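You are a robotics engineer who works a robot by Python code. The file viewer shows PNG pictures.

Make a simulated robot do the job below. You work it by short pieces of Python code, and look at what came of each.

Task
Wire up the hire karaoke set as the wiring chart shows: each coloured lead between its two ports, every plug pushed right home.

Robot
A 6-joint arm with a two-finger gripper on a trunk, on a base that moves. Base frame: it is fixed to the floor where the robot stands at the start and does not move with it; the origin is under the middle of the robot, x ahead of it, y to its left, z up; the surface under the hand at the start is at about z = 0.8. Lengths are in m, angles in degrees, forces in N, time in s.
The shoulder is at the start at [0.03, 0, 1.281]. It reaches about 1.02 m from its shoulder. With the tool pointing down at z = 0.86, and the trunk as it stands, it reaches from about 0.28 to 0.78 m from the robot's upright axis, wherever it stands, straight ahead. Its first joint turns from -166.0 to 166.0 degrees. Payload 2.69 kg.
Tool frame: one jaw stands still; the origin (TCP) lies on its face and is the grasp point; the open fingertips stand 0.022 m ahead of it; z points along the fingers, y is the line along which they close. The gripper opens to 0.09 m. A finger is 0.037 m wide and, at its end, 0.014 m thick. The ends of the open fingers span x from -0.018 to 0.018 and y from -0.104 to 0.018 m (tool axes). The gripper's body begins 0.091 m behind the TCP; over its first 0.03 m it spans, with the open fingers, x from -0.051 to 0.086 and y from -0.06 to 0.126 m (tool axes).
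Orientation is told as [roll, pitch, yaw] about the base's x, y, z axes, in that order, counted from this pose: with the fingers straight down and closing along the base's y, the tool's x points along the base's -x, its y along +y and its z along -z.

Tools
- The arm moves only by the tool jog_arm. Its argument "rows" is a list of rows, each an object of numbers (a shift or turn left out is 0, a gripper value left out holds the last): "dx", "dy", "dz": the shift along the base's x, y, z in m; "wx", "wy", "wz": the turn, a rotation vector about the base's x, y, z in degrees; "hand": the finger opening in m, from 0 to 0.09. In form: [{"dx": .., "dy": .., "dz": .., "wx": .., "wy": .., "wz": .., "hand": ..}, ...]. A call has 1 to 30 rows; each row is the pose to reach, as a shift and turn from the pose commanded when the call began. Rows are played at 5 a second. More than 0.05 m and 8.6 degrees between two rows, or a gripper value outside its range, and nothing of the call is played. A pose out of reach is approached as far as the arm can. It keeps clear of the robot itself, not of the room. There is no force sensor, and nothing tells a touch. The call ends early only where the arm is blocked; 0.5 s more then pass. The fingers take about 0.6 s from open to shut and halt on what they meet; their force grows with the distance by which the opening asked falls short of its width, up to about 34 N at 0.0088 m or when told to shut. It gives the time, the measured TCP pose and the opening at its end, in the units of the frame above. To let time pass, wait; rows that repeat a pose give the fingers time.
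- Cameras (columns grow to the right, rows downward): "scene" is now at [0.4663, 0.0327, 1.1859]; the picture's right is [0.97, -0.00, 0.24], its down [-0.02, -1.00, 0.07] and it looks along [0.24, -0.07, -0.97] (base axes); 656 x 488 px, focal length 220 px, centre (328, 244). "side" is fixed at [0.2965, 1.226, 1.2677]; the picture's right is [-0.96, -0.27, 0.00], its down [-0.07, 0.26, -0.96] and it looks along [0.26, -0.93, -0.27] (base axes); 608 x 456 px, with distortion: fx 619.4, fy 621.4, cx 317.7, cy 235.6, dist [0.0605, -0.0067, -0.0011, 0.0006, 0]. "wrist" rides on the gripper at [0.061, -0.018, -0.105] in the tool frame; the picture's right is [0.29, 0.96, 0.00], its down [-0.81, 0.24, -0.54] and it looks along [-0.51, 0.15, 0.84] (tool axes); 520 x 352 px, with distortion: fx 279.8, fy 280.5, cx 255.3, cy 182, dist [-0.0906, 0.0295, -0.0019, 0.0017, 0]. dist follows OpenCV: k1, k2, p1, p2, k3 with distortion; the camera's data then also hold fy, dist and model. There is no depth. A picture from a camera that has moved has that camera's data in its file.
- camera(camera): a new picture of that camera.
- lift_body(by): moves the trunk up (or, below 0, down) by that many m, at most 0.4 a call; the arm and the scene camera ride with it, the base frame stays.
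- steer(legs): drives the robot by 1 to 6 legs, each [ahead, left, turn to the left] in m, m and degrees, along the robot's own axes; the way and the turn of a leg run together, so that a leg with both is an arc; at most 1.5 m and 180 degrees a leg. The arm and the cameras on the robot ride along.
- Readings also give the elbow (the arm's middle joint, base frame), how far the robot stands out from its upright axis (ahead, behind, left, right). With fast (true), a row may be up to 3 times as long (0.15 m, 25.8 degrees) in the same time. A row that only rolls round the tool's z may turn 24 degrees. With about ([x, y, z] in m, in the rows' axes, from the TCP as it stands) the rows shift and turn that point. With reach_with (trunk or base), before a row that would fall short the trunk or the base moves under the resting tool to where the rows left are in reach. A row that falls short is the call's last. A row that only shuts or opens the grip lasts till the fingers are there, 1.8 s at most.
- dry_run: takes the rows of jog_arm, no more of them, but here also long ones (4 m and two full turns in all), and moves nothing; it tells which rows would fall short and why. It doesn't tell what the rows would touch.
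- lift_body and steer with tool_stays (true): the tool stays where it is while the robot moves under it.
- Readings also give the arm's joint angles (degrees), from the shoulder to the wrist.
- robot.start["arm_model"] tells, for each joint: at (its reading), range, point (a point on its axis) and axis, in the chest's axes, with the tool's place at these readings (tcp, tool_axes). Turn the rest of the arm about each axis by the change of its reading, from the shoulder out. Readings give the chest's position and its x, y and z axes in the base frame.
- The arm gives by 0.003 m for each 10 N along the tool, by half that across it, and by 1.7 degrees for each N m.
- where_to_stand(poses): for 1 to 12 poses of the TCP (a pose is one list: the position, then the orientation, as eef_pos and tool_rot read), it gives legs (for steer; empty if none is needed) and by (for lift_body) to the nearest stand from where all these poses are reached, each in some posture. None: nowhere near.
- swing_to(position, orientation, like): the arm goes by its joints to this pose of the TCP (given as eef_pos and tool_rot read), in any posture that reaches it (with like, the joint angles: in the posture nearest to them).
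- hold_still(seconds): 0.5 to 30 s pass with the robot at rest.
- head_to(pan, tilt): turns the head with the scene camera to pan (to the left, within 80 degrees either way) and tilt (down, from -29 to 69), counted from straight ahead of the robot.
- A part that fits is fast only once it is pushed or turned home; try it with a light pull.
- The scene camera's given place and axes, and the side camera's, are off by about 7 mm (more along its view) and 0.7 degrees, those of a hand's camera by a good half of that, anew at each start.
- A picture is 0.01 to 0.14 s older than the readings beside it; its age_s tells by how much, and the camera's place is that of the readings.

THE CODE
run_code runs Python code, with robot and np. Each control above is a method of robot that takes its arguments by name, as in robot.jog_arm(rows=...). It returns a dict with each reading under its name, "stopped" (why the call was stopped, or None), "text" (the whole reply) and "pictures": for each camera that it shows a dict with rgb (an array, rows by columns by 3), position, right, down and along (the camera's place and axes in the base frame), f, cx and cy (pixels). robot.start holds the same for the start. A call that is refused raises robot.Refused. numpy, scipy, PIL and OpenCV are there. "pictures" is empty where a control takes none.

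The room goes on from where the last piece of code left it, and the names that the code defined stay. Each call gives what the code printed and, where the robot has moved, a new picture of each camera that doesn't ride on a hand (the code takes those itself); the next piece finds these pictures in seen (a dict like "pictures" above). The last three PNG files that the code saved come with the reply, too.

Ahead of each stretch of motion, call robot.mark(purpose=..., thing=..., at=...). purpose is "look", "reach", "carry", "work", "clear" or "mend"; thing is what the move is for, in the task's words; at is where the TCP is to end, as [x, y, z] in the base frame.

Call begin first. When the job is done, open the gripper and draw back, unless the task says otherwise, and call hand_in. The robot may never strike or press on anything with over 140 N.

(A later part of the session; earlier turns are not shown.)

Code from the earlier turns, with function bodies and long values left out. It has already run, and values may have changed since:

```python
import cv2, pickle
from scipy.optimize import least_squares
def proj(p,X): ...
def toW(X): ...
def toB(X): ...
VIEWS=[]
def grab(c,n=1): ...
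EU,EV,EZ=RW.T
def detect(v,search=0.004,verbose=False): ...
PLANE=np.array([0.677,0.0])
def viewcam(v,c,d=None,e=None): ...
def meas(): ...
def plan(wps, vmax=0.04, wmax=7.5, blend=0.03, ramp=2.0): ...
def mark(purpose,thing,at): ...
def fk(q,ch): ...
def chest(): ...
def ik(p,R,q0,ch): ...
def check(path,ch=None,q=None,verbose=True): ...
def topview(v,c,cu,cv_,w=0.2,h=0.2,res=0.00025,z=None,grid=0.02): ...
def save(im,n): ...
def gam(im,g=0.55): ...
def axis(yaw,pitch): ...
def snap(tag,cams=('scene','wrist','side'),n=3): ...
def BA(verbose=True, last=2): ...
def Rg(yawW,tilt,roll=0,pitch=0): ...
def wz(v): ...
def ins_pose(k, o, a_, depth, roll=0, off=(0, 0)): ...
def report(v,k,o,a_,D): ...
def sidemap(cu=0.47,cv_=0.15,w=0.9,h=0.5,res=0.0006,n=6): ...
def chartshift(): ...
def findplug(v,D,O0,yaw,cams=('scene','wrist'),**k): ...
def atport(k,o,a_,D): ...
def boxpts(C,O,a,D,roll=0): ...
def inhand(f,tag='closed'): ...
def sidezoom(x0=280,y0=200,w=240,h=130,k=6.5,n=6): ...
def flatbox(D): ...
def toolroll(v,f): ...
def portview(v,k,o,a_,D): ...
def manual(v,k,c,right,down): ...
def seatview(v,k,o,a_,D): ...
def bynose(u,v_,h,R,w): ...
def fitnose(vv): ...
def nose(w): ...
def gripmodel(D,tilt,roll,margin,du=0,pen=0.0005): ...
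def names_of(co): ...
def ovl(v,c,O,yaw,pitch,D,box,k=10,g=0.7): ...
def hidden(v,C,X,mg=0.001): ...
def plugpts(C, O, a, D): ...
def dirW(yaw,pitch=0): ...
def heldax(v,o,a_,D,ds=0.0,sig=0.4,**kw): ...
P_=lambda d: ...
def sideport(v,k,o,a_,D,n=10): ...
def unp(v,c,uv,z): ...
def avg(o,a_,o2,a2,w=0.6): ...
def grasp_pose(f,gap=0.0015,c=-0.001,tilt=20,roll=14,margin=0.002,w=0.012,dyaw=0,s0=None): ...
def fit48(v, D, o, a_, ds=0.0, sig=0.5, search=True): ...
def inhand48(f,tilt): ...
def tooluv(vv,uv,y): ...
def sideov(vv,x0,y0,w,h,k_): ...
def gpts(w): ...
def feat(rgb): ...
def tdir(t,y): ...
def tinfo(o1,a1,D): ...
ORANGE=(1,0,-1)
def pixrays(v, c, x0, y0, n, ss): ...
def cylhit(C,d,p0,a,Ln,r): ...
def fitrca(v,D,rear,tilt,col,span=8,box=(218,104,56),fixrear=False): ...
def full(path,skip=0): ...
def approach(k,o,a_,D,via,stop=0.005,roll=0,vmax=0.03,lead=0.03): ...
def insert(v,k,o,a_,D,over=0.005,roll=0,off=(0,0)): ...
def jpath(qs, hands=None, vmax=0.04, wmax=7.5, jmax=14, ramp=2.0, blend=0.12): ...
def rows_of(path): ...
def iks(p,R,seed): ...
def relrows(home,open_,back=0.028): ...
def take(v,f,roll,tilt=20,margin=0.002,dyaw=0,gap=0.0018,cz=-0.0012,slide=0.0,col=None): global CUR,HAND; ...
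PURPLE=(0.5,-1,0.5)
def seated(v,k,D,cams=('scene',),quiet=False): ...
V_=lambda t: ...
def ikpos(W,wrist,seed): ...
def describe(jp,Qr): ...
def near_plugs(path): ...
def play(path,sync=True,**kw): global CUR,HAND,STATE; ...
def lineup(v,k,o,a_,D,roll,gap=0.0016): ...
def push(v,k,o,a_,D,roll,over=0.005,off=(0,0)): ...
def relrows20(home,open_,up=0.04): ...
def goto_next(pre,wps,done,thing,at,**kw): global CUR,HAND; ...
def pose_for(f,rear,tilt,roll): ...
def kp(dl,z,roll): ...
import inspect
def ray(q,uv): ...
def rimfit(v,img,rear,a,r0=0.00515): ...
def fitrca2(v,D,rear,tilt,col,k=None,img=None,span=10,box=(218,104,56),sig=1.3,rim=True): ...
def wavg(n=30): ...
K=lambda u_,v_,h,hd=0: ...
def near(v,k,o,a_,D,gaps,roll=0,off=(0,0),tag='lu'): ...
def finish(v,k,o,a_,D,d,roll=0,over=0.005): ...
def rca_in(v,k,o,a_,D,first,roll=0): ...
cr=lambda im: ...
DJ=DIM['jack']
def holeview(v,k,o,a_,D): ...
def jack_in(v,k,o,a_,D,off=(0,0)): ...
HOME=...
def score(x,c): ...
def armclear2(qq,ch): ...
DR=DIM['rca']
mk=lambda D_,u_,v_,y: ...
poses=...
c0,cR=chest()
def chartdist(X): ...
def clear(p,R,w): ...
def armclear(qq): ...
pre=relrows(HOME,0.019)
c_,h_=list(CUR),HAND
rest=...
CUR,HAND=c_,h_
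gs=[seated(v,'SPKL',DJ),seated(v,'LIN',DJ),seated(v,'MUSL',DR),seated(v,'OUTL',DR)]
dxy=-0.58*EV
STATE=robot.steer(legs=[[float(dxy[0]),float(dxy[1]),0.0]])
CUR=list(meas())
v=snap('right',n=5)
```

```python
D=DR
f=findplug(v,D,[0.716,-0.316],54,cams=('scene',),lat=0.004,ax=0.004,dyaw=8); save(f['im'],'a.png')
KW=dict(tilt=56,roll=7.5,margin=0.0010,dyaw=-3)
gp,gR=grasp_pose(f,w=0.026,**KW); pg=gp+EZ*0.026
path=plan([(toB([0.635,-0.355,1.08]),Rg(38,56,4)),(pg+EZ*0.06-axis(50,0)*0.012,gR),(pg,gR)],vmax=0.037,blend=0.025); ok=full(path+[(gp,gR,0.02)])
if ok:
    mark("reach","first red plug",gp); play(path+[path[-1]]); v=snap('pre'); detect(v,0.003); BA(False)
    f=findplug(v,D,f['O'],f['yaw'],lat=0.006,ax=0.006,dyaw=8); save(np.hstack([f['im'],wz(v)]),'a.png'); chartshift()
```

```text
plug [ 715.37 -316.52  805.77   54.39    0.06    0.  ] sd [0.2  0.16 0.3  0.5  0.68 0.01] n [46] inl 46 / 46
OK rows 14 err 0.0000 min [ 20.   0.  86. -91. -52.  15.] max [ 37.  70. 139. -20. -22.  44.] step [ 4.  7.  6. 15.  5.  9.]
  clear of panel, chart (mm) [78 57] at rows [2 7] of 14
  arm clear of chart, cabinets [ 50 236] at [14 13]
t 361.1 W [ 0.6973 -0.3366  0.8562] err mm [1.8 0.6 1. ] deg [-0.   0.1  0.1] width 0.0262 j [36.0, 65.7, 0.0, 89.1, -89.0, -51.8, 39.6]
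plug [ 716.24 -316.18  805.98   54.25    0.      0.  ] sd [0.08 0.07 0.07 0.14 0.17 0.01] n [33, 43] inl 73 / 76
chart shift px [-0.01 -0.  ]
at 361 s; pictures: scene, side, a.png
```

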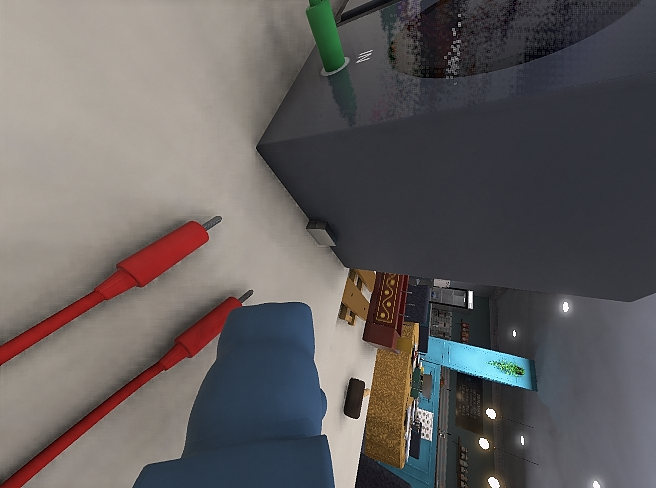

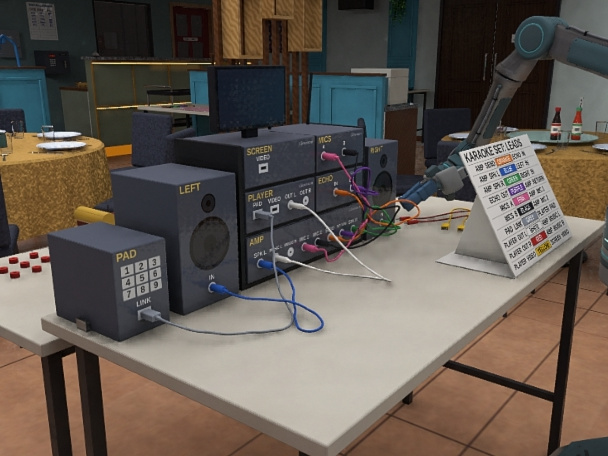

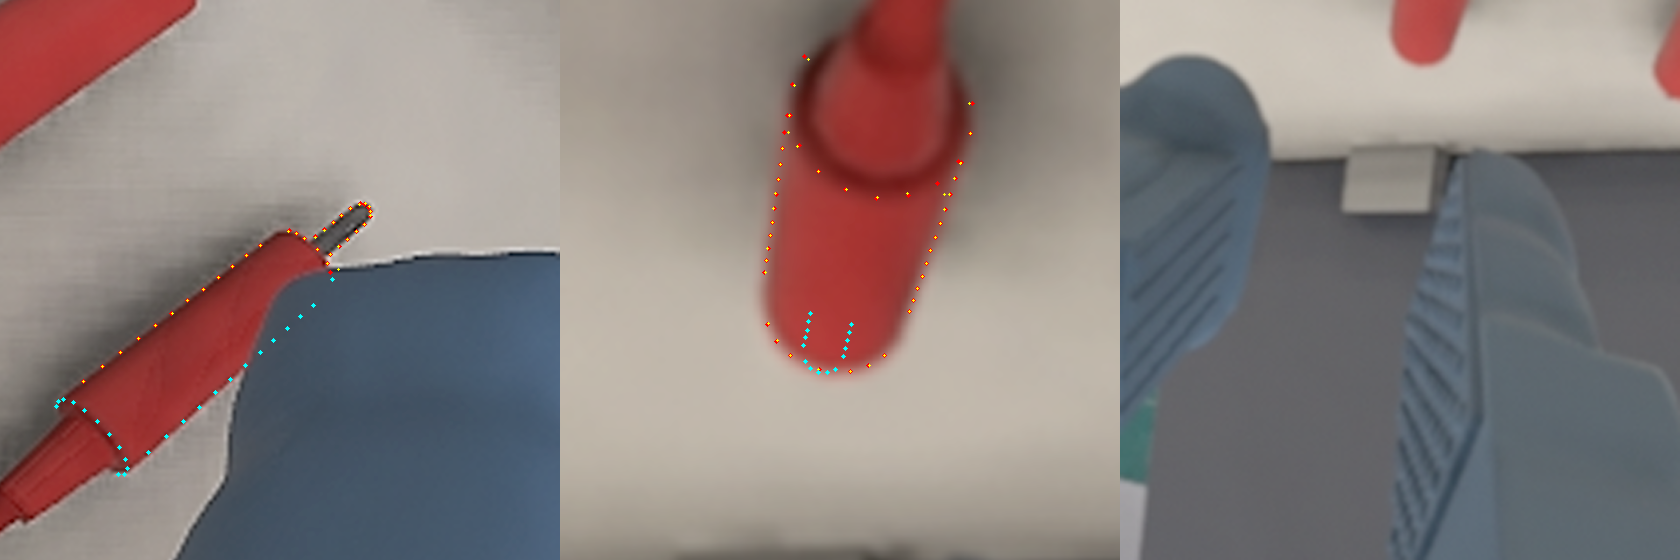

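```python
RED=(1,-0.5,-0.5)
v,_,o,a_=take(v,f,7.5,tilt=56,margin=0.0010,dyaw=-3,col=RED); CUR=list(meas())
rear=(toB(f['O'])-axis(f['yaw'],0)*D['L']-v['pos'])@v['R']; rear[1]=-0.0046
imf,o,a_=fitrca2(v,D,rear,56,RED,None,img=wavg(10),sig=1.4); save(imf,'b.png')
```

```text
clear of panel, chart (mm) [ 77 110] at rows [1 2] of 3
t 362.0 W [ 0.6931 -0.3375  0.8298] err mm [-3.  -0.9 -0. ] deg [0.  0.1 0.1] width 0.0167 j [36.2, 68.9, 0.0, 87.4, -88.1, -51.9, 37.8]
t 363.8 W [ 0.6988 -0.3363  0.8242] err mm [ 2.   0.9 -0.4] deg [ 0.3 -0.3 -0.3] width 0.0089 j [36.0, 69.8, 0.0, 86.4, -87.1, -52.0, 37.5]
  rear by the earlier look [18.1 -5.2  5.8]
   o [ 0.1 -6.1 32.2] tilt 56.0 yaw -2.7 tip [-7.4 -6.7 43.4] rear [18.  -4.5  5.7]
   rms 11.5 of 29.4
   o [-0.  -6.5 32.1] tilt 55.5 yaw -3.2 tip [-7.6 -7.3 43.2] rear [18.1 -4.8  5.8]
   rms 6.29 of 29.5 | valley [9.39, 7.68, 8.33, 12.8]
at 364 s; pictures: scene, side, a.png, b.png
```

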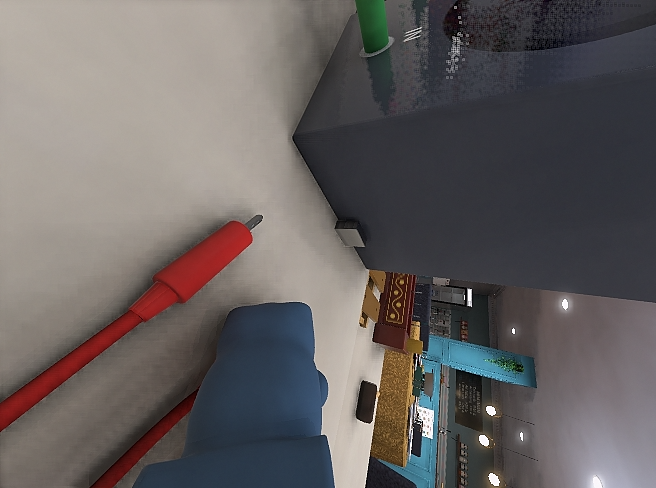

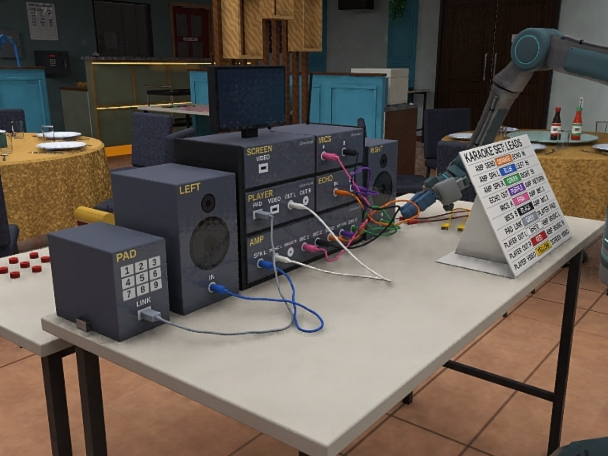

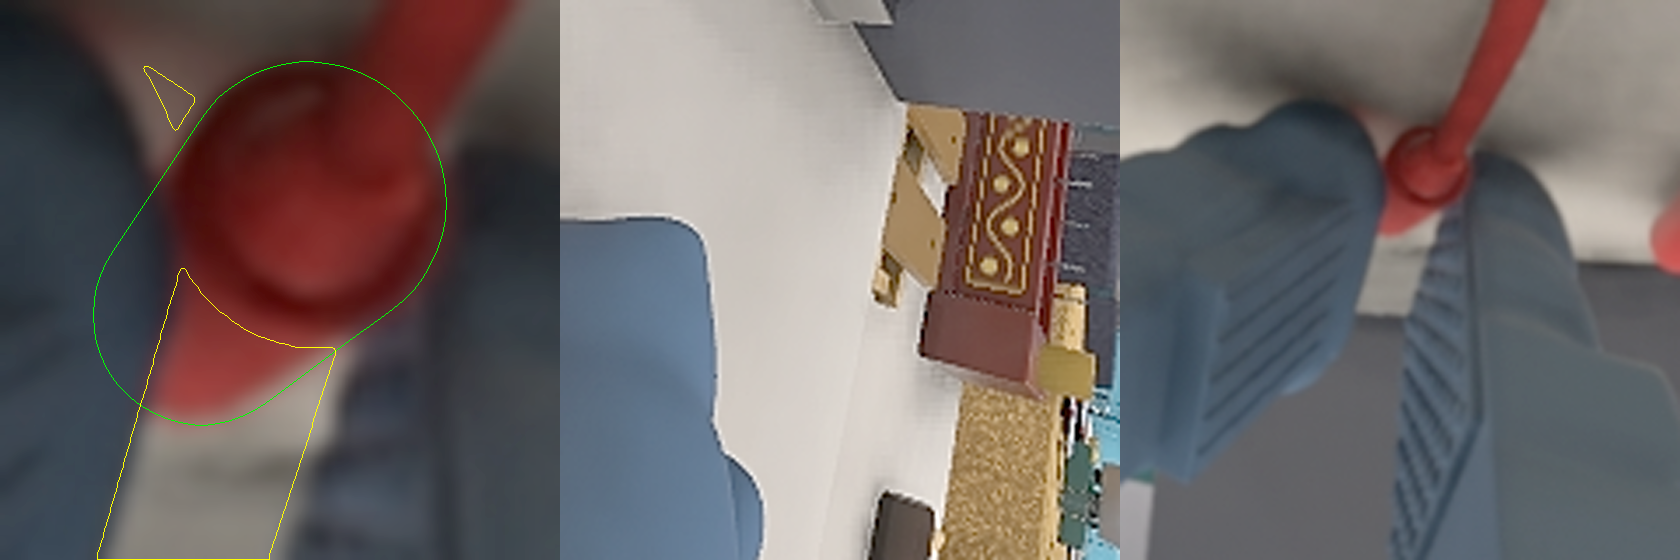

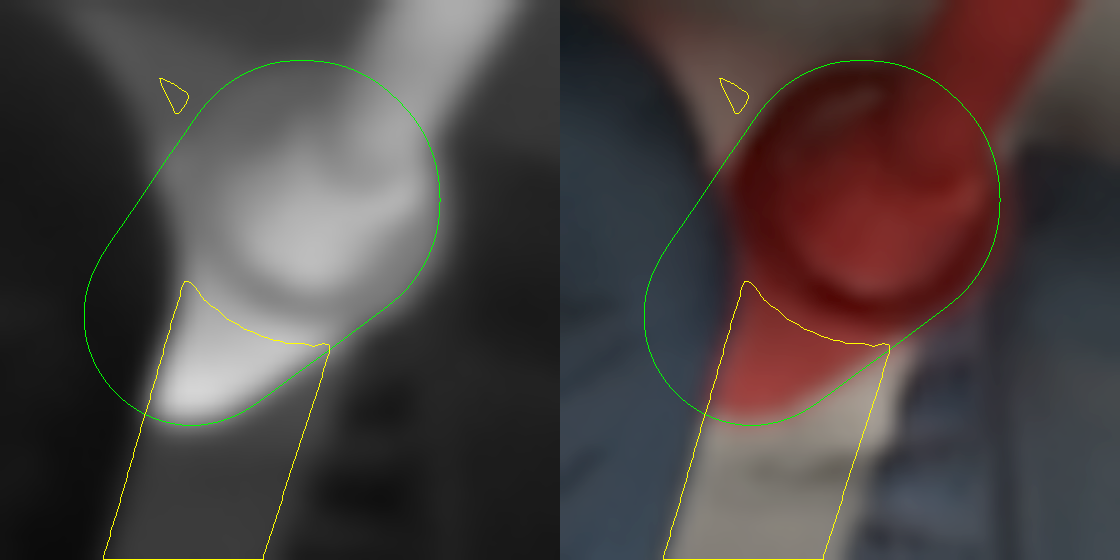

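```python
rear=o-a_*D['L']; R1=CUR[1]
path=plan([(CUR[0]+EZ*0.05-EV*0.008,R1),(toB([0.665,-0.395,1.02]),Rg(50,56,4)),(toB([0.625,-0.43,1.24]),Rg(48,58,0))],vmax=0.03,blend=0.03); ok=full(path)
if ok:
    mark("carry","red lead, up out of the yellow one",toB([0.60,-0.42,1.58])); play(path)
    v=snap('lift'); save(sidezoom(380,50,150,190,5,n=8),'a.png')
```

```text
OK rows 17 err 0.0000 min [  36.   22.   86. -110.  -60.   38.] max [ 47.  70. 104. -87. -52.  66.] step [1. 4. 3. 2. 1. 3.]
  clear of panel, chart (mm) [78 54] at rows [0 7] of 17
  arm clear of chart, cabinets [ 50 235] at [0 1]
t 368.0 W [ 0.6247 -0.4301  1.2413] err mm [-0.3 -0.1  1.3] deg [-0.3  0.  -0.1] width 0.0089 j [47.2, 21.2, 0.0, 102.9, -110.5, -60.1, 65.9]
at 369 s; pictures: scene, side, a.png
```

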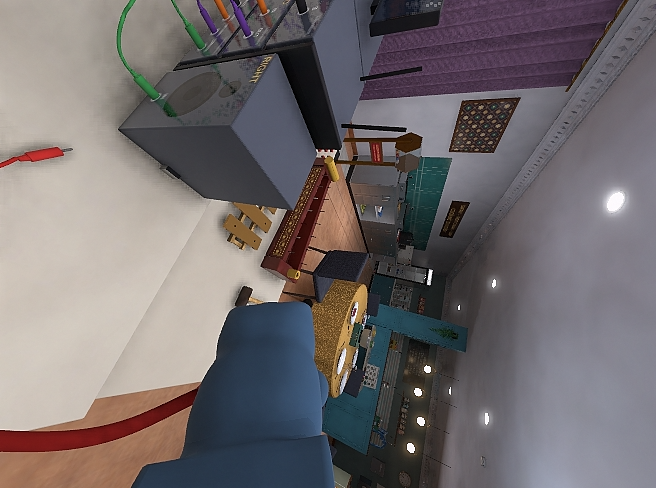

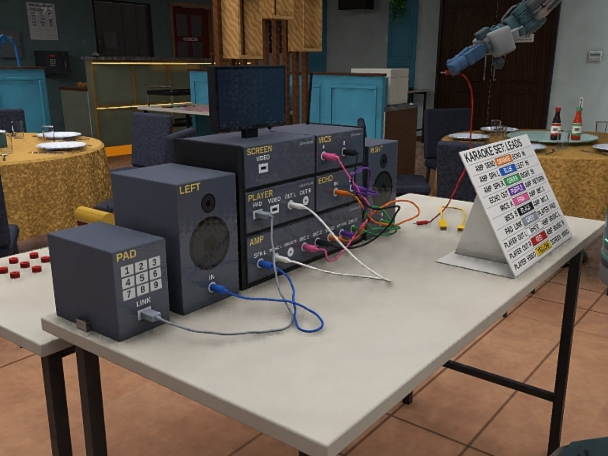

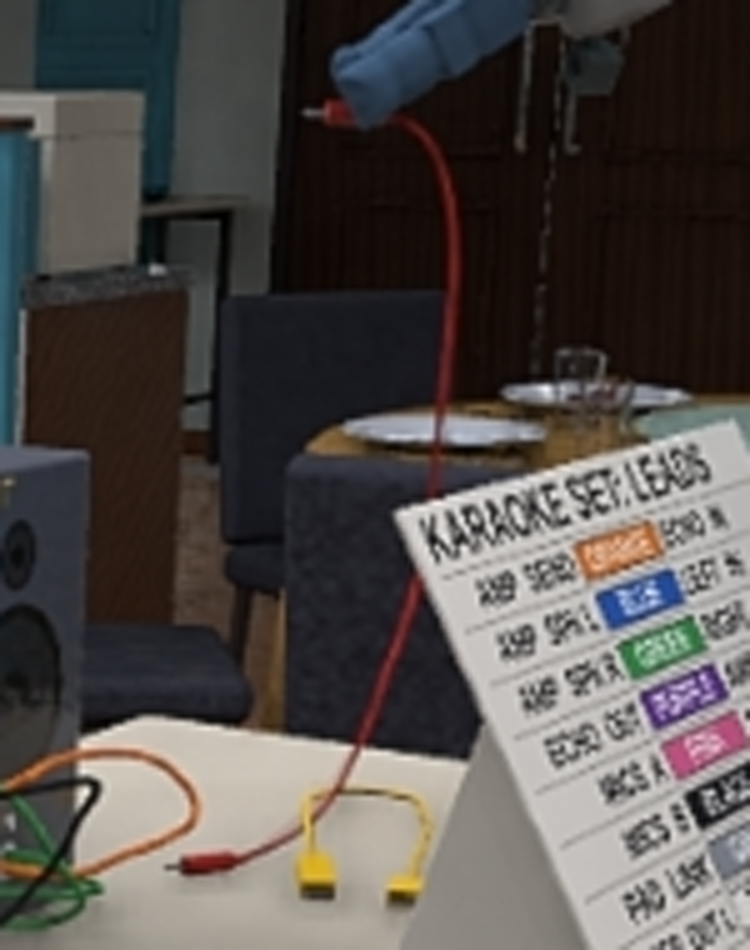

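```python
path=plan([(toB([0.61,-0.485,1.32]),Rg(46,60,0)),(toB([0.60,-0.47,1.45]),Rg(44,63,0))],vmax=0.022,blend=0.03); ok=full(path)
if ok:
    play(path); v=snap('lift'); save(sidezoom(380,0,150,240,4.5,n=8),'a.png')
```

```text
OK rows 13 err 0.0000 min [  47.   12.   86. -116.  -73.   66.] max [  53.   21.  103. -110.  -60.   90.] step [1. 1. 2. 1. 2. 2.]
  clear of panel, chart (mm) [174 203] at rows [0 0] of 13
  arm clear of chart, cabinets [224 430] at [0 0]
t 372.7 W [ 0.5996 -0.4693  1.4478] err mm [-0.4  0.7 -2.2] deg [-0.2 -0.1  0.1] width 0.0089 j [53.0, 11.7, 0.0, 86.3, -116.0, -73.3, 89.2]
at 374 s; pictures: scene, side, a.png
```

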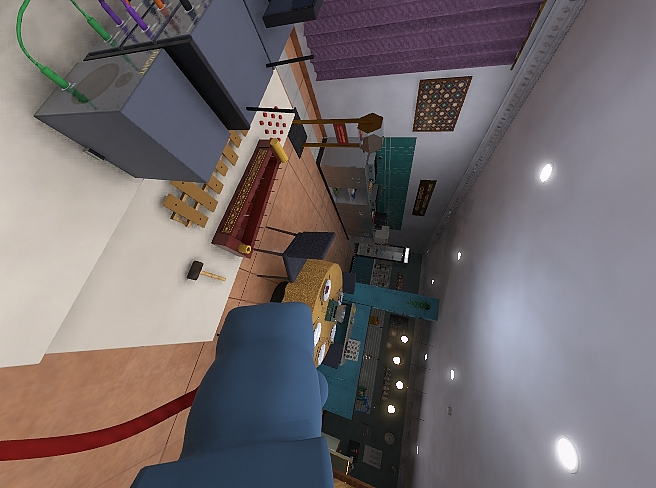

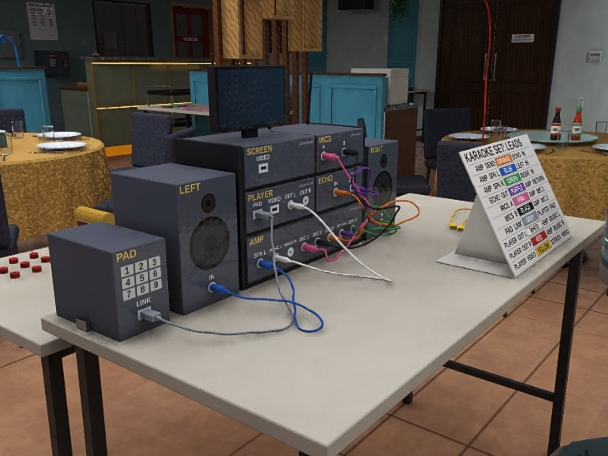

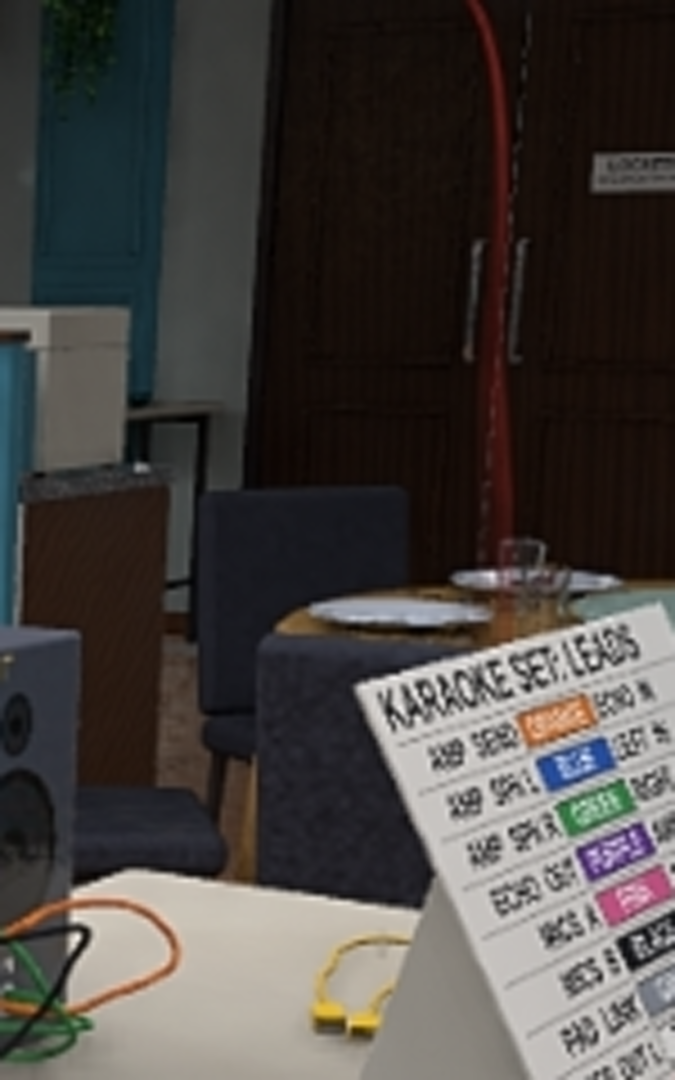

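```python
path=plan([(toB([0.555,-0.44,1.63]),Rg(44,68,0))],vmax=0.03,ramp=2.5); ok=full(path)
if ok:
    mark("carry","red lead, over to the amp",toB([0.555,-0.12,1.63])); play(path)
    dxy=0.32*EV; hd=np.radians(STATE['robot x, y, heading'][2]); al=np.array([[np.cos(hd),np.sin(hd)],[-np.sin(hd),np.cos(hd)]])@dxy[:2]
    STATE=robot.steer(legs=[[float(al[0]),float(al[1]),0.0]]); CUR=list(meas()); print(STATE['stopped'],STATE['robot x, y, heading'],toW(CUR[0]),STATE['width'],toW(chest()[0]))
    save(cv2.resize(grab('side',1)['rgb'],None,fx=2.4,fy=2.4,interpolation=cv2.INTER_CUBIC),'a.png')
```

```text
OK rows 9 err 0.0000 min [  53.    8.   66. -116.  -83.   89.] max [  53.   12.   86. -115.  -73.  110.] step [0. 1. 4. 0. 2. 3.]
  clear of panel, chart (mm) [323 275] at rows [0 0] of 9
  arm clear of chart, cabinets [398 592] at [0 0]
t 375.9 W [ 0.5564 -0.4414  1.6311] err mm [ 1.4 -1.4  1.1] deg [ 0.1  0.3 -0.3] width 0.0089 j [53.7, 7.5, 0.0, 66.2, -115.2, -83.6, 110.7]
None [-0.0279, -0.0334, 0.6] [ 0.5543 -0.1084  1.6296] 0.0089 [-0.0089 -0.0421  1.1833]
at 379 s; pictures: scene, side, a.png
```

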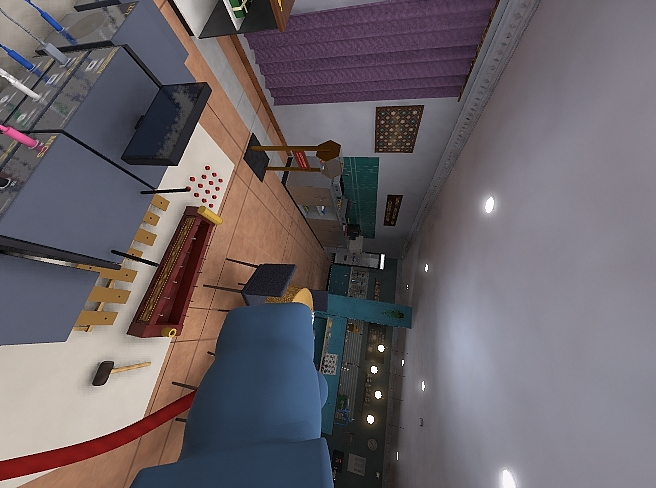

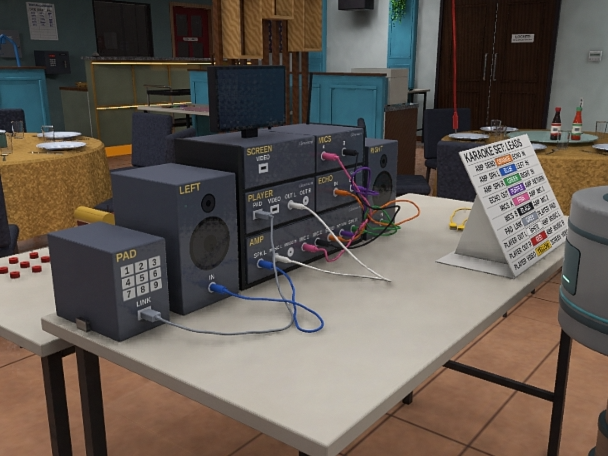

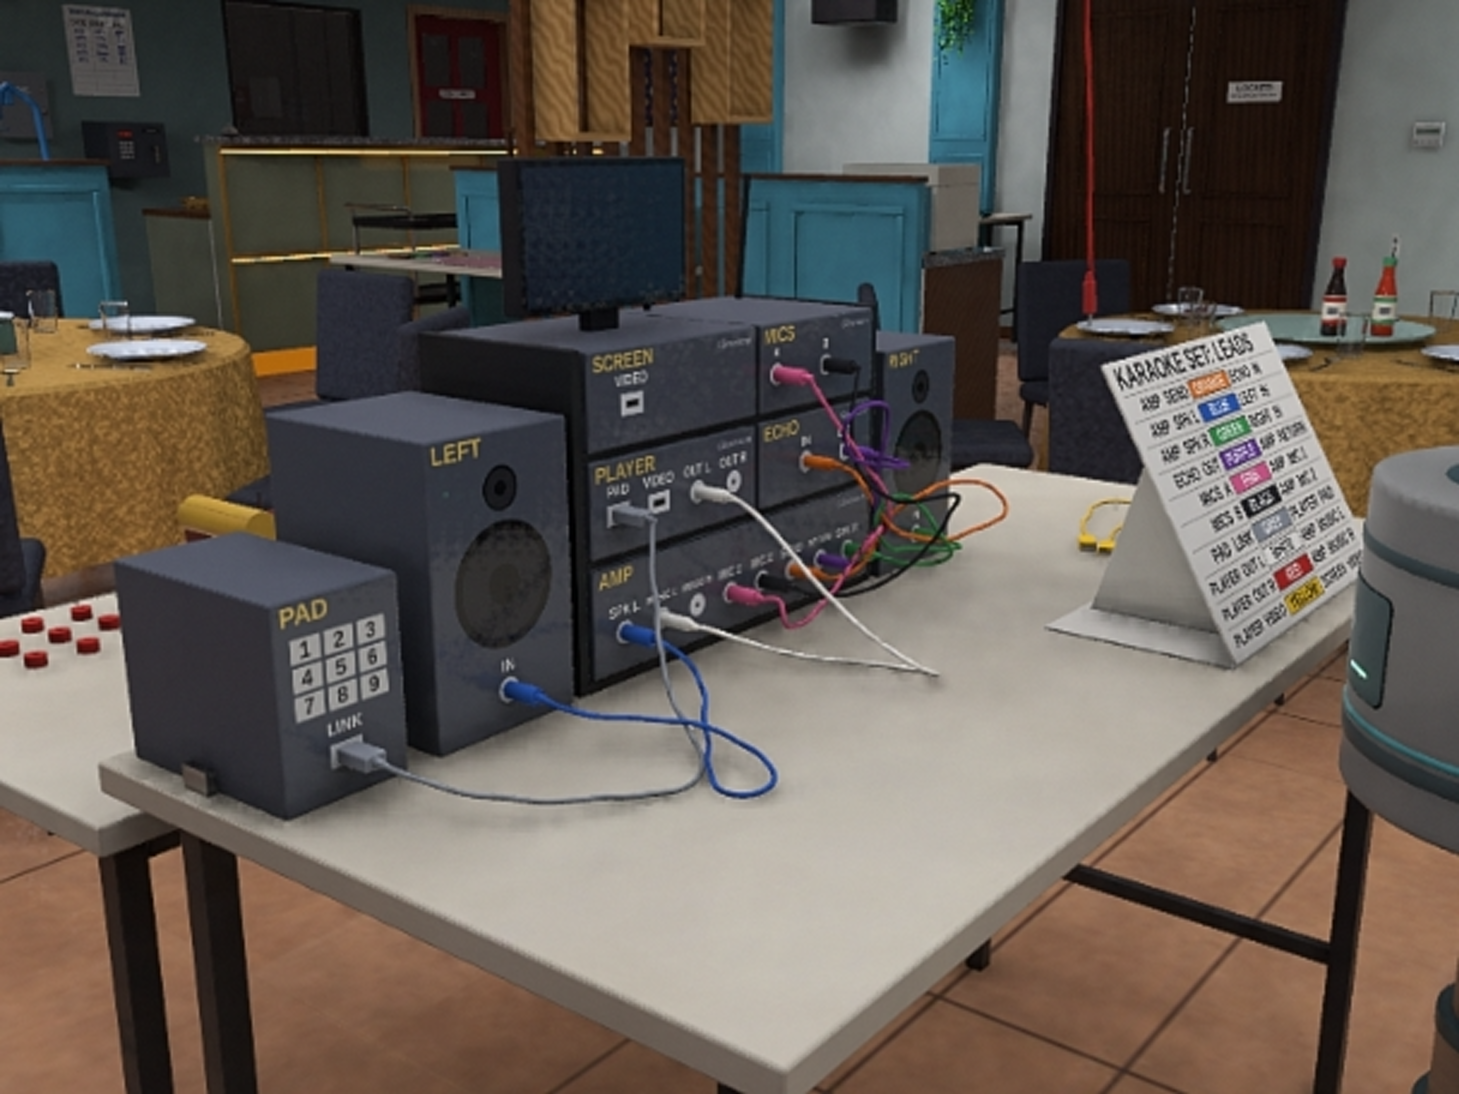

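```python
vv={'pics':{'side':dict(grab('side',1),cam='side')},'pos':np.zeros(3)}; qs=viewcam(vv,'side')
def side_at_v(uv,v_): s=least_squares(lambda x:proj(qs,toB([x[0],v_,x[1]]))[0]-uv,[0.5,1.0]).x; return np.array([s[0],v_,s[1]])
print(side_at_v([453.7,131],-0.15),side_at_v([453,2],-0.15),toW(CUR[0]+CUR[1]@(rear-a_*0.012)))
k='MUSR'; pp,pR=ins_pose(k,o,a_,0.045,0,(0.014,0.002))
wps=[(toB([0.50,0.07,1.60]),Rg(62,68,0)),(toB([0.425,0.165,1.42]),Rg(70,66,0)),(toB([0.425,0.235,1.335]),Rg(70,64,0)),(toB([0.44,0.345,1.22]),Rg(66,62,0)),(toB([0.48,0.345,1.09]),Rg(45,60,0))]
path=plan(wps,vmax=0.03,blend=0.04); ok,Q=check(path); full(path); print(Q[::3].round())
```

```text
[ 0.4831 -0.15    1.0948] [ 0.508  -0.15    1.3845] [ 0.5476 -0.1204  1.6081]
OK rows 29 err 0.0000 min [ -14.  -10.   66. -115.  -84.    6.] max [ 54.  25. 132. -13. -32. 111.] step [ 3.  4.  5. 13.  4. 10.]
OK rows 29 err 0.0000 min [ -14.  -10.   66. -115.  -84.    6.] max [ 54.  25. 132. -13. -32. 111.] step [ 3.  4.  5. 13.  4. 10.]
  clear of panel, chart (mm) [177 152] at rows [28 26] of 29
  arm clear of chart, cabinets [228 306] at [29 29]
[[  54.    8.   66. -115.  -84.  111.]
 [  48.    4.   73. -115.  -83.  108.]
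 [  40.   -0.   80. -114.  -81.  105.]
 [  33.   -5.   93. -114.  -77.   98.]
 [  28.   -9.  107. -112.  -71.   89.]
 [  21.  -10.  119. -109.  -64.   80.]
 [  11.   -6.  125. -101.  -52.   72.]
 [   1.    1.  128.  -87.  -41.   60.]
 [  -7.   10.  129.  -63.  -33.   41.]
 [ -12.   21.  132.  -24.  -34.   13.]]
at 381 s; pictures: none, as the robot has not moved
```

```python
wps=[(toB([0.495,0.07,1.60]),Rg(62,68,0)),(toB([0.42,0.16,1.42]),Rg(70,66,0)),(toB([0.418,0.225,1.335]),Rg(70,64,0)),(toB([0.43,0.37,1.22]),Rg(66,62,0)),(toB([0.465,0.385,1.11]),Rg(52,60,0))]
path=plan(wps,vmax=0.027,blend=0.04)
if full(path):
    mark("carry","red lead, its free end onto the table",path[-1][0]); play(path)
    save(sidezoom(270,90,230,260,4,n=3),'a.png')
```

```text
OK rows 32 err 0.0000 min [ -16.  -11.   66. -115.  -84.   12.] max [ 54.  24. 129. -22. -31. 111.] step [ 4.  3.  5. 11.  4.  8.]
  clear of panel, chart (mm) [191 163] at rows [31 21] of 32
  arm clear of chart, cabinets [257 309] at [32 32]
t 389.2 W [0.4646 0.3843 1.1128] err mm [-0.4 -0.7  2.8] deg [ 0.  -0.1  0.1] width 0.0089 j [-16.2, 22.3, 0.0, 129.1, -22.5, -32.9, 12.0]
at 389 s; pictures: scene, side, a.png
```

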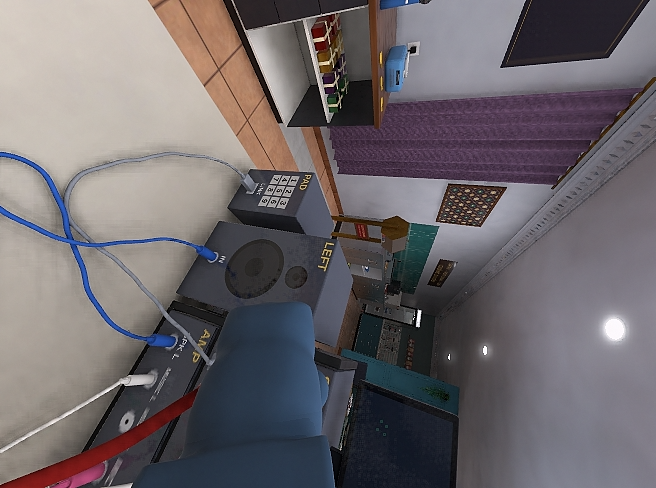

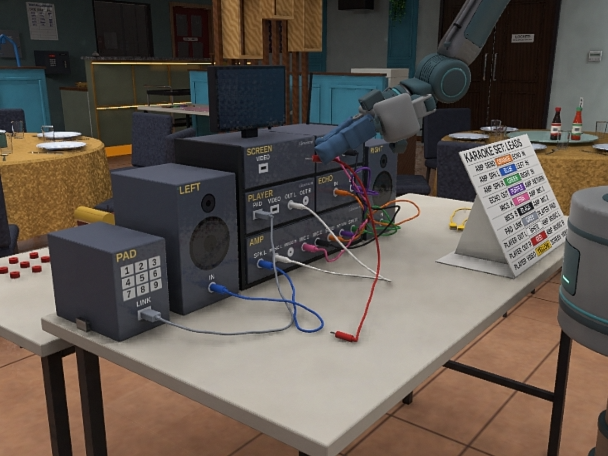

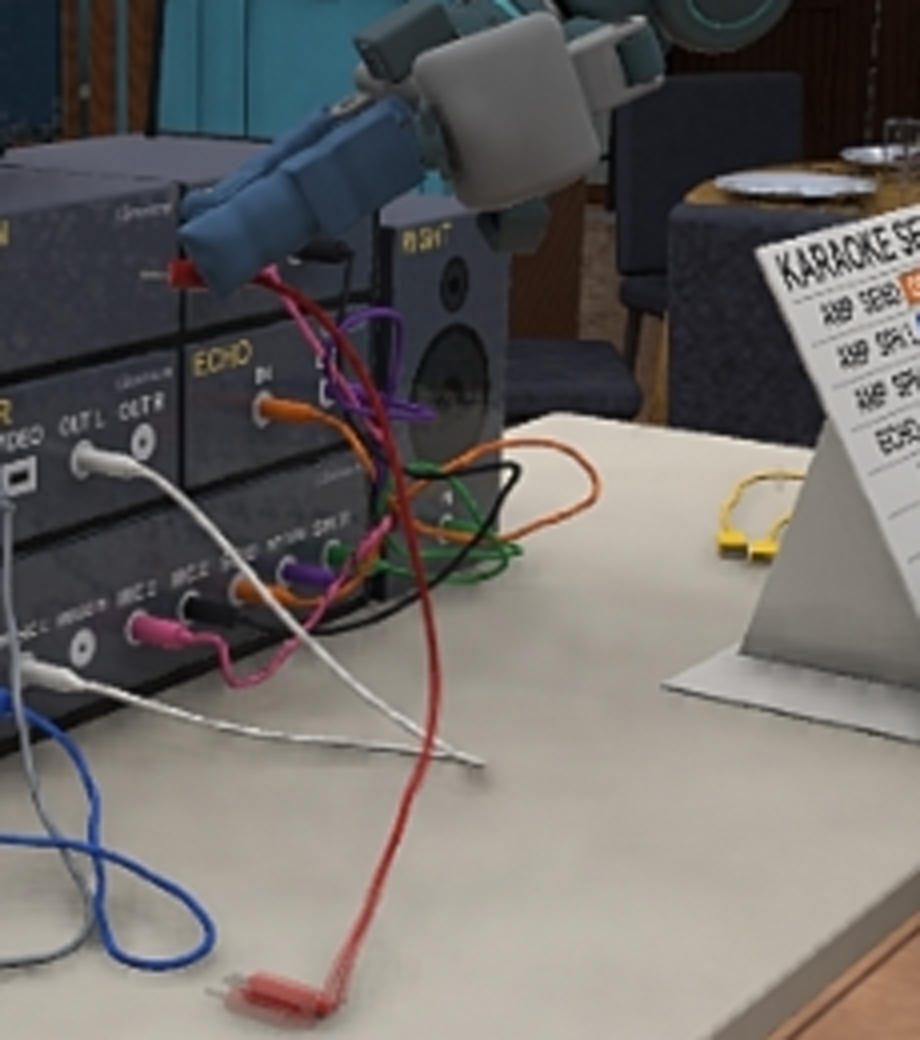

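```python
im,vv=sidemap(0.45,0.38,0.56,0.42,0.0005,n=6); save(im,'a.png'); save(sidezoom(270,200,180,170,6,n=6),'b.png')
```

```text
at 393 s; pictures: a.png, b.png
```

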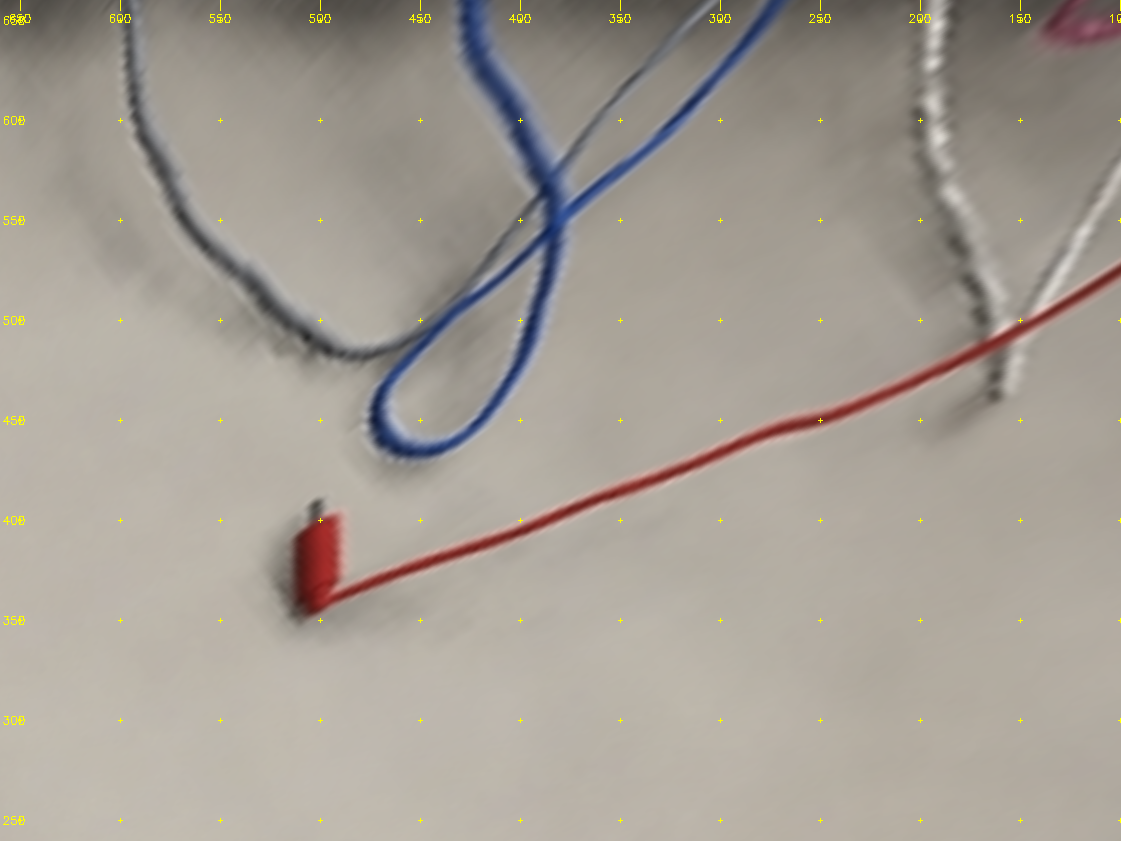

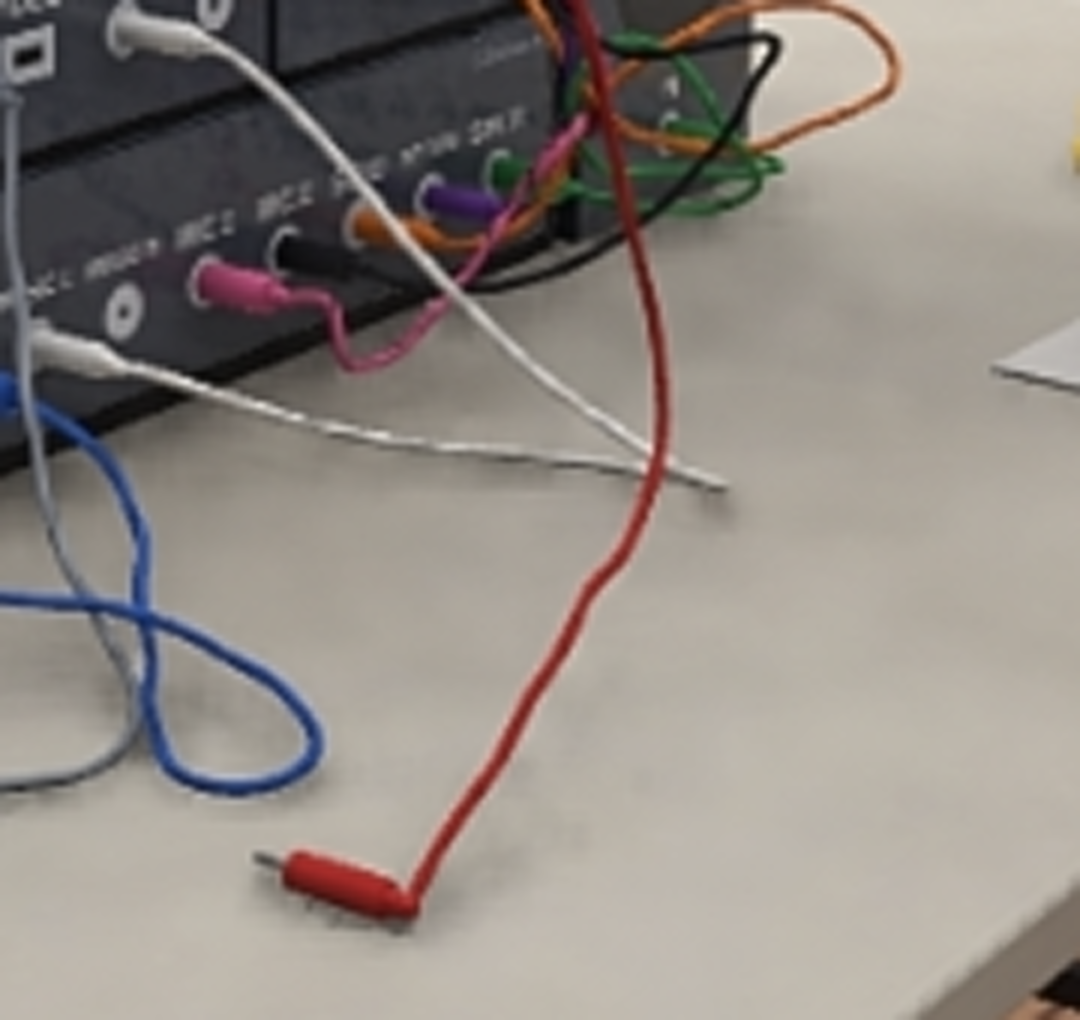

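```python
CUR=list(meas()); pp,pR=ins_pose(k,o,a_,D['l']+0.004,0)
via=[(toB([0.545,0.305,1.01]),Rg(22,58,0)),(toB([0.572,0.278,0.905]),Rg(6,56,0)),(toB([0.585,0.255,0.876]),None)]
path,ok=approach(k,o,a_,D,via,stop=0.004,roll=0,vmax=0.027); near_plugs(path)
if ok:
    mark("carry","first red plug to AMP MUSIC R",pp)
    play(path); v=atport(k,o,a_,D); big=wavg(12); imf,o2,a2=fitrca2(v,D,rear,55,RED,k,img=big,sig=1.4); report(v,k,o2,a2,D)
    save(np.hstack([imf,wz(v)]),'a.png'); save(sidezoom(230,180,200,190,5.5,n=6),'b.png')
```

```text
OK rows 19 err 0.0000 min [-16.  22. 107. -22. -47.  -9.] max [-10.  59. 129.  37. -33.  12.] step [2. 4. 2. 8. 2. 4.]
  clear of panel, chart (mm) [ 17 186] at rows [17  0] of 19
  arm clear of chart, cabinets [190 186] at [16 18]
  plugs {'MUSL': 23, 'MIC1': 28}
t 396.7 W [0.6318 0.2417 0.8631] err mm [-0.7 -0.5 -2.8] deg [ 0.  -0.1 -0.1] width 0.0089 j [-9.9, 59.1, 0.0, 108.2, 33.6, -45.0, -8.3]
  rings [('scene', 'MUSR'), ('scene', 'PVID'), ('scene', 'OUTR'), ('wrist', 'OUTR')]
  tip-port mm u -4.0 v -0.9 z -2.1 | shoulder gap 17.5 | yaw -0.1 pitch 0.2
   o [ 0.1 -6.6 32.2] tilt 56.3 yaw -3.0 tip [-7.4 -7.3 43.4] rear [17.9 -4.9  5.6]
   rms 4.09 of 18.6 | valley [5.75, 4.76, 4.87, 6.65]
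  tip-port mm u -4.0 v -0.9 z -2.4 | shoulder gap 17.5 | yaw 0.1 pitch -0.5
at 397 s; pictures: scene, side, a.png, b.png
```

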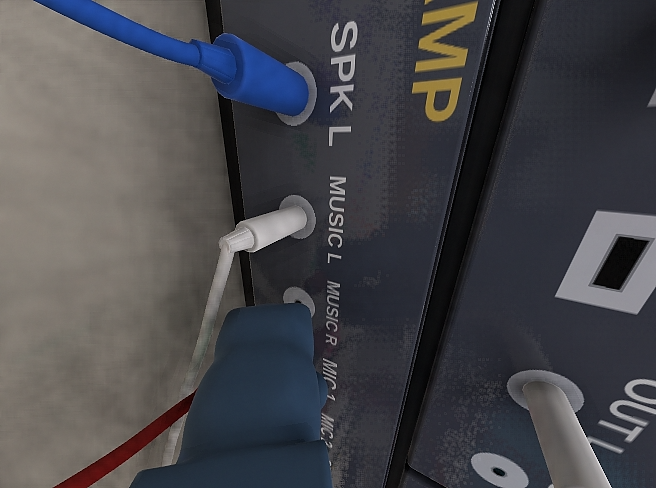

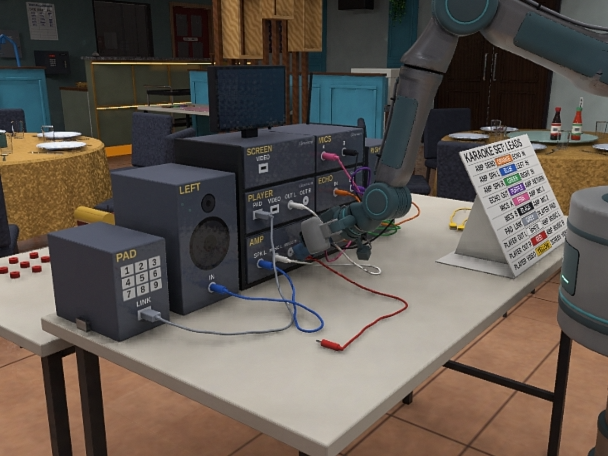

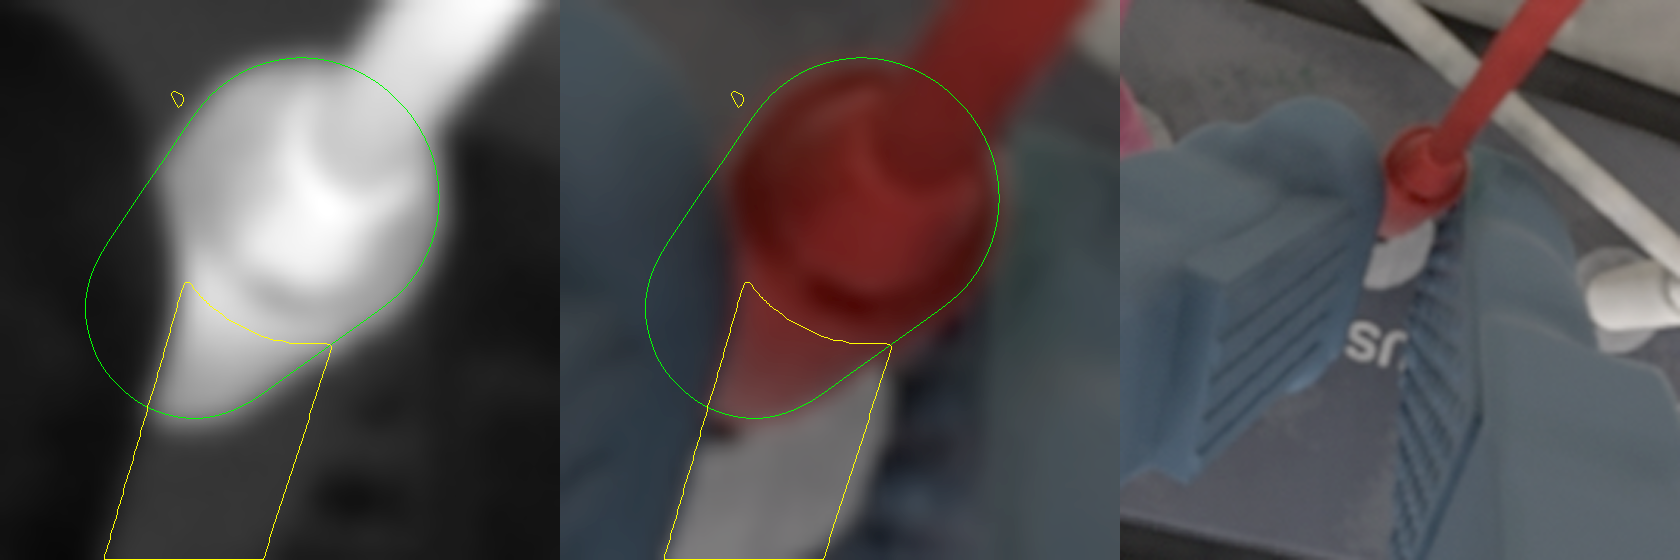

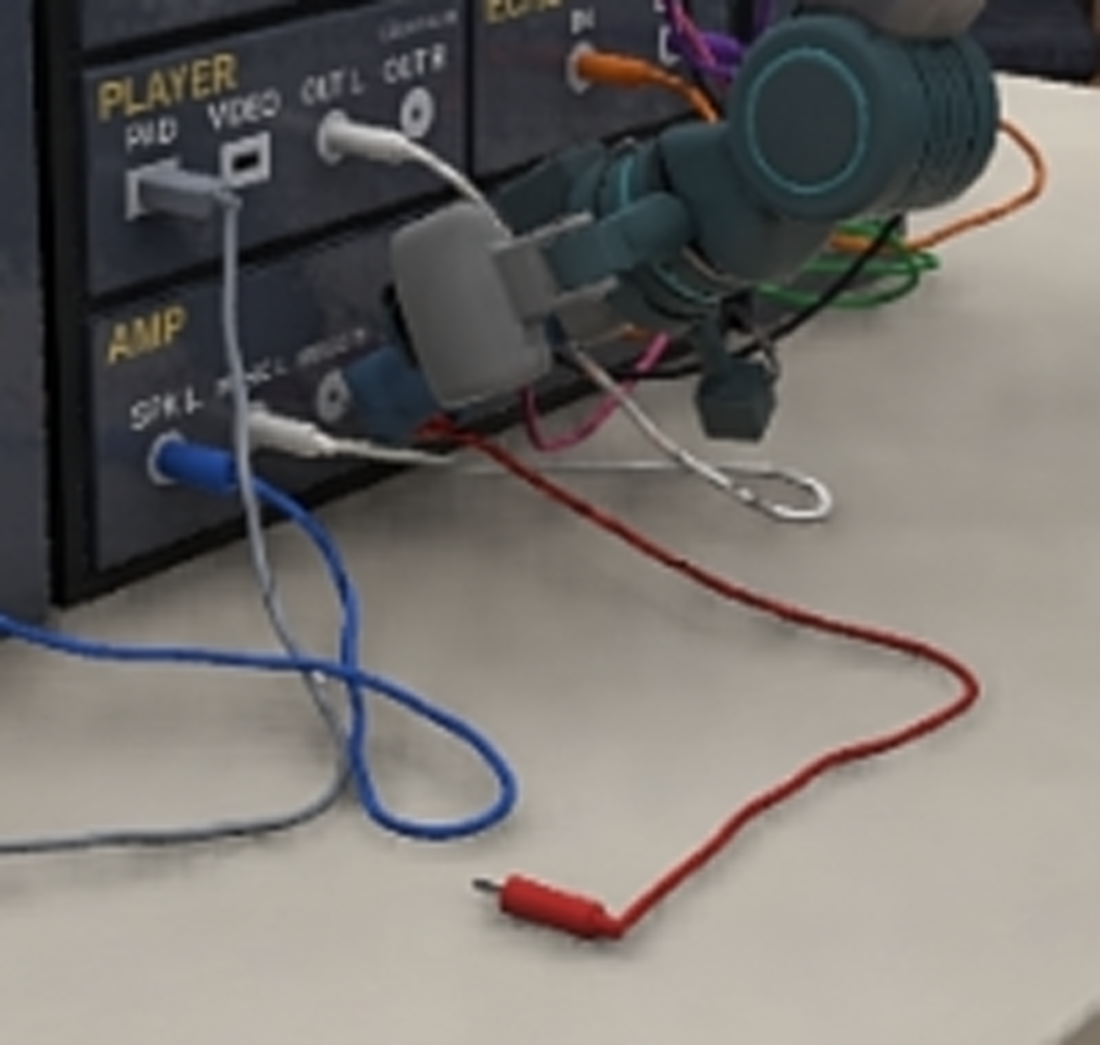

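```python
src=inspect.getsource(fitrca2).replace("A=np.c_[G_(m)[valid],","gm=G_(m)[valid]; A=np.c_[gm,").replace("+1e-9,edge]","+1e-9,edge,gm*sy]").replace("    def mask(t,y)","    gy_,gx_=np.mgrid[:N,:N]; sy=((gy_-gx_*0.8)/N)[valid]; sy=sy-np.percentile(sy,15)\n    def mask(t,y)").replace("def fitrca2","def fitrca3")
exec(src)
ims=[]
for sg in(1.0,1.4):
    imf,o3,a3=fitrca3(v,D,rear,55,RED,k,img=big,sig=sg); report(v,k,o3,a3,D); ims.append(imf)
save(np.vstack(ims),'a.png')
for tg,col in(('atSEND',ORANGE),('atEIN',ORANGE),('atRET',PURPLE),('atEOUT',PURPLE)):
    for x in [x for x in VIEWS if x.get('tag')==tg][-1:]: print(tg); fitrca3(x,D,rear,53,col,tg[2:],sig=1.3)
```

```text
o [-0.5 -7.2 31.8] tilt 55.0 yaw -4.0 tip [-8.2 -8.1 42.8] rear [17.9 -4.9  5.6]
   rms 3.25 of 18.6 | valley [3.71, 3.45, 3.87, 5.51]
  tip-port mm u -4.0 v -1.7 z -1.4 | shoulder gap 17.5 | yaw -0.9 pitch 0.8
   o [-0.5 -7.3 31.7] tilt 55.0 yaw -4.3 tip [-8.2 -8.3 42.8] rear [17.9 -4.9  5.6]
   rms 2.77 of 18.6 | valley [3.18, 2.93, 3.47, 5.02]
  tip-port mm u -4.0 v -1.9 z -1.4 | shoulder gap 17.5 | yaw -1.2 pitch 0.8
atSEND
   o [-3.2 -7.1 29.4] tilt 46.2 yaw -4.8 tip [-12.5  -8.2  39.2] rear [18.9 -4.4  6.4]
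   rms 2.41 of 29.4 | valley [4.44, 3.41, 3.26, 5.6]
atEIN
   o [-0.2 -6.7 32. ] tilt 55.7 yaw -2.5 tip [-7.8 -7.3 43.1] rear [17.8 -5.3  5.6]
   rms 3.61 of 46.4 | valley [7.93, 5.62, 7.95, 15.17]
atRET
   o [-0.2 -8.2 31.8] tilt 55.2 yaw -5.8 tip [-7.9 -9.6 42.8] rear [17.9 -5.   5.6]
   rms 1.93 of 10.4 | valley [2.14, 2.02, 2.23, 3.15]
atEOUT
   o [-1.7 -8.  30.8] tilt 53.4 yaw -5.2 tip [-9.7 -9.2 41.6] rear [17.3 -5.1  5.2]
   rms 1.84 of 14.8 | valley [2.71, 2.26, 2.52, 4.27]
at 397 s; pictures: a.png
```

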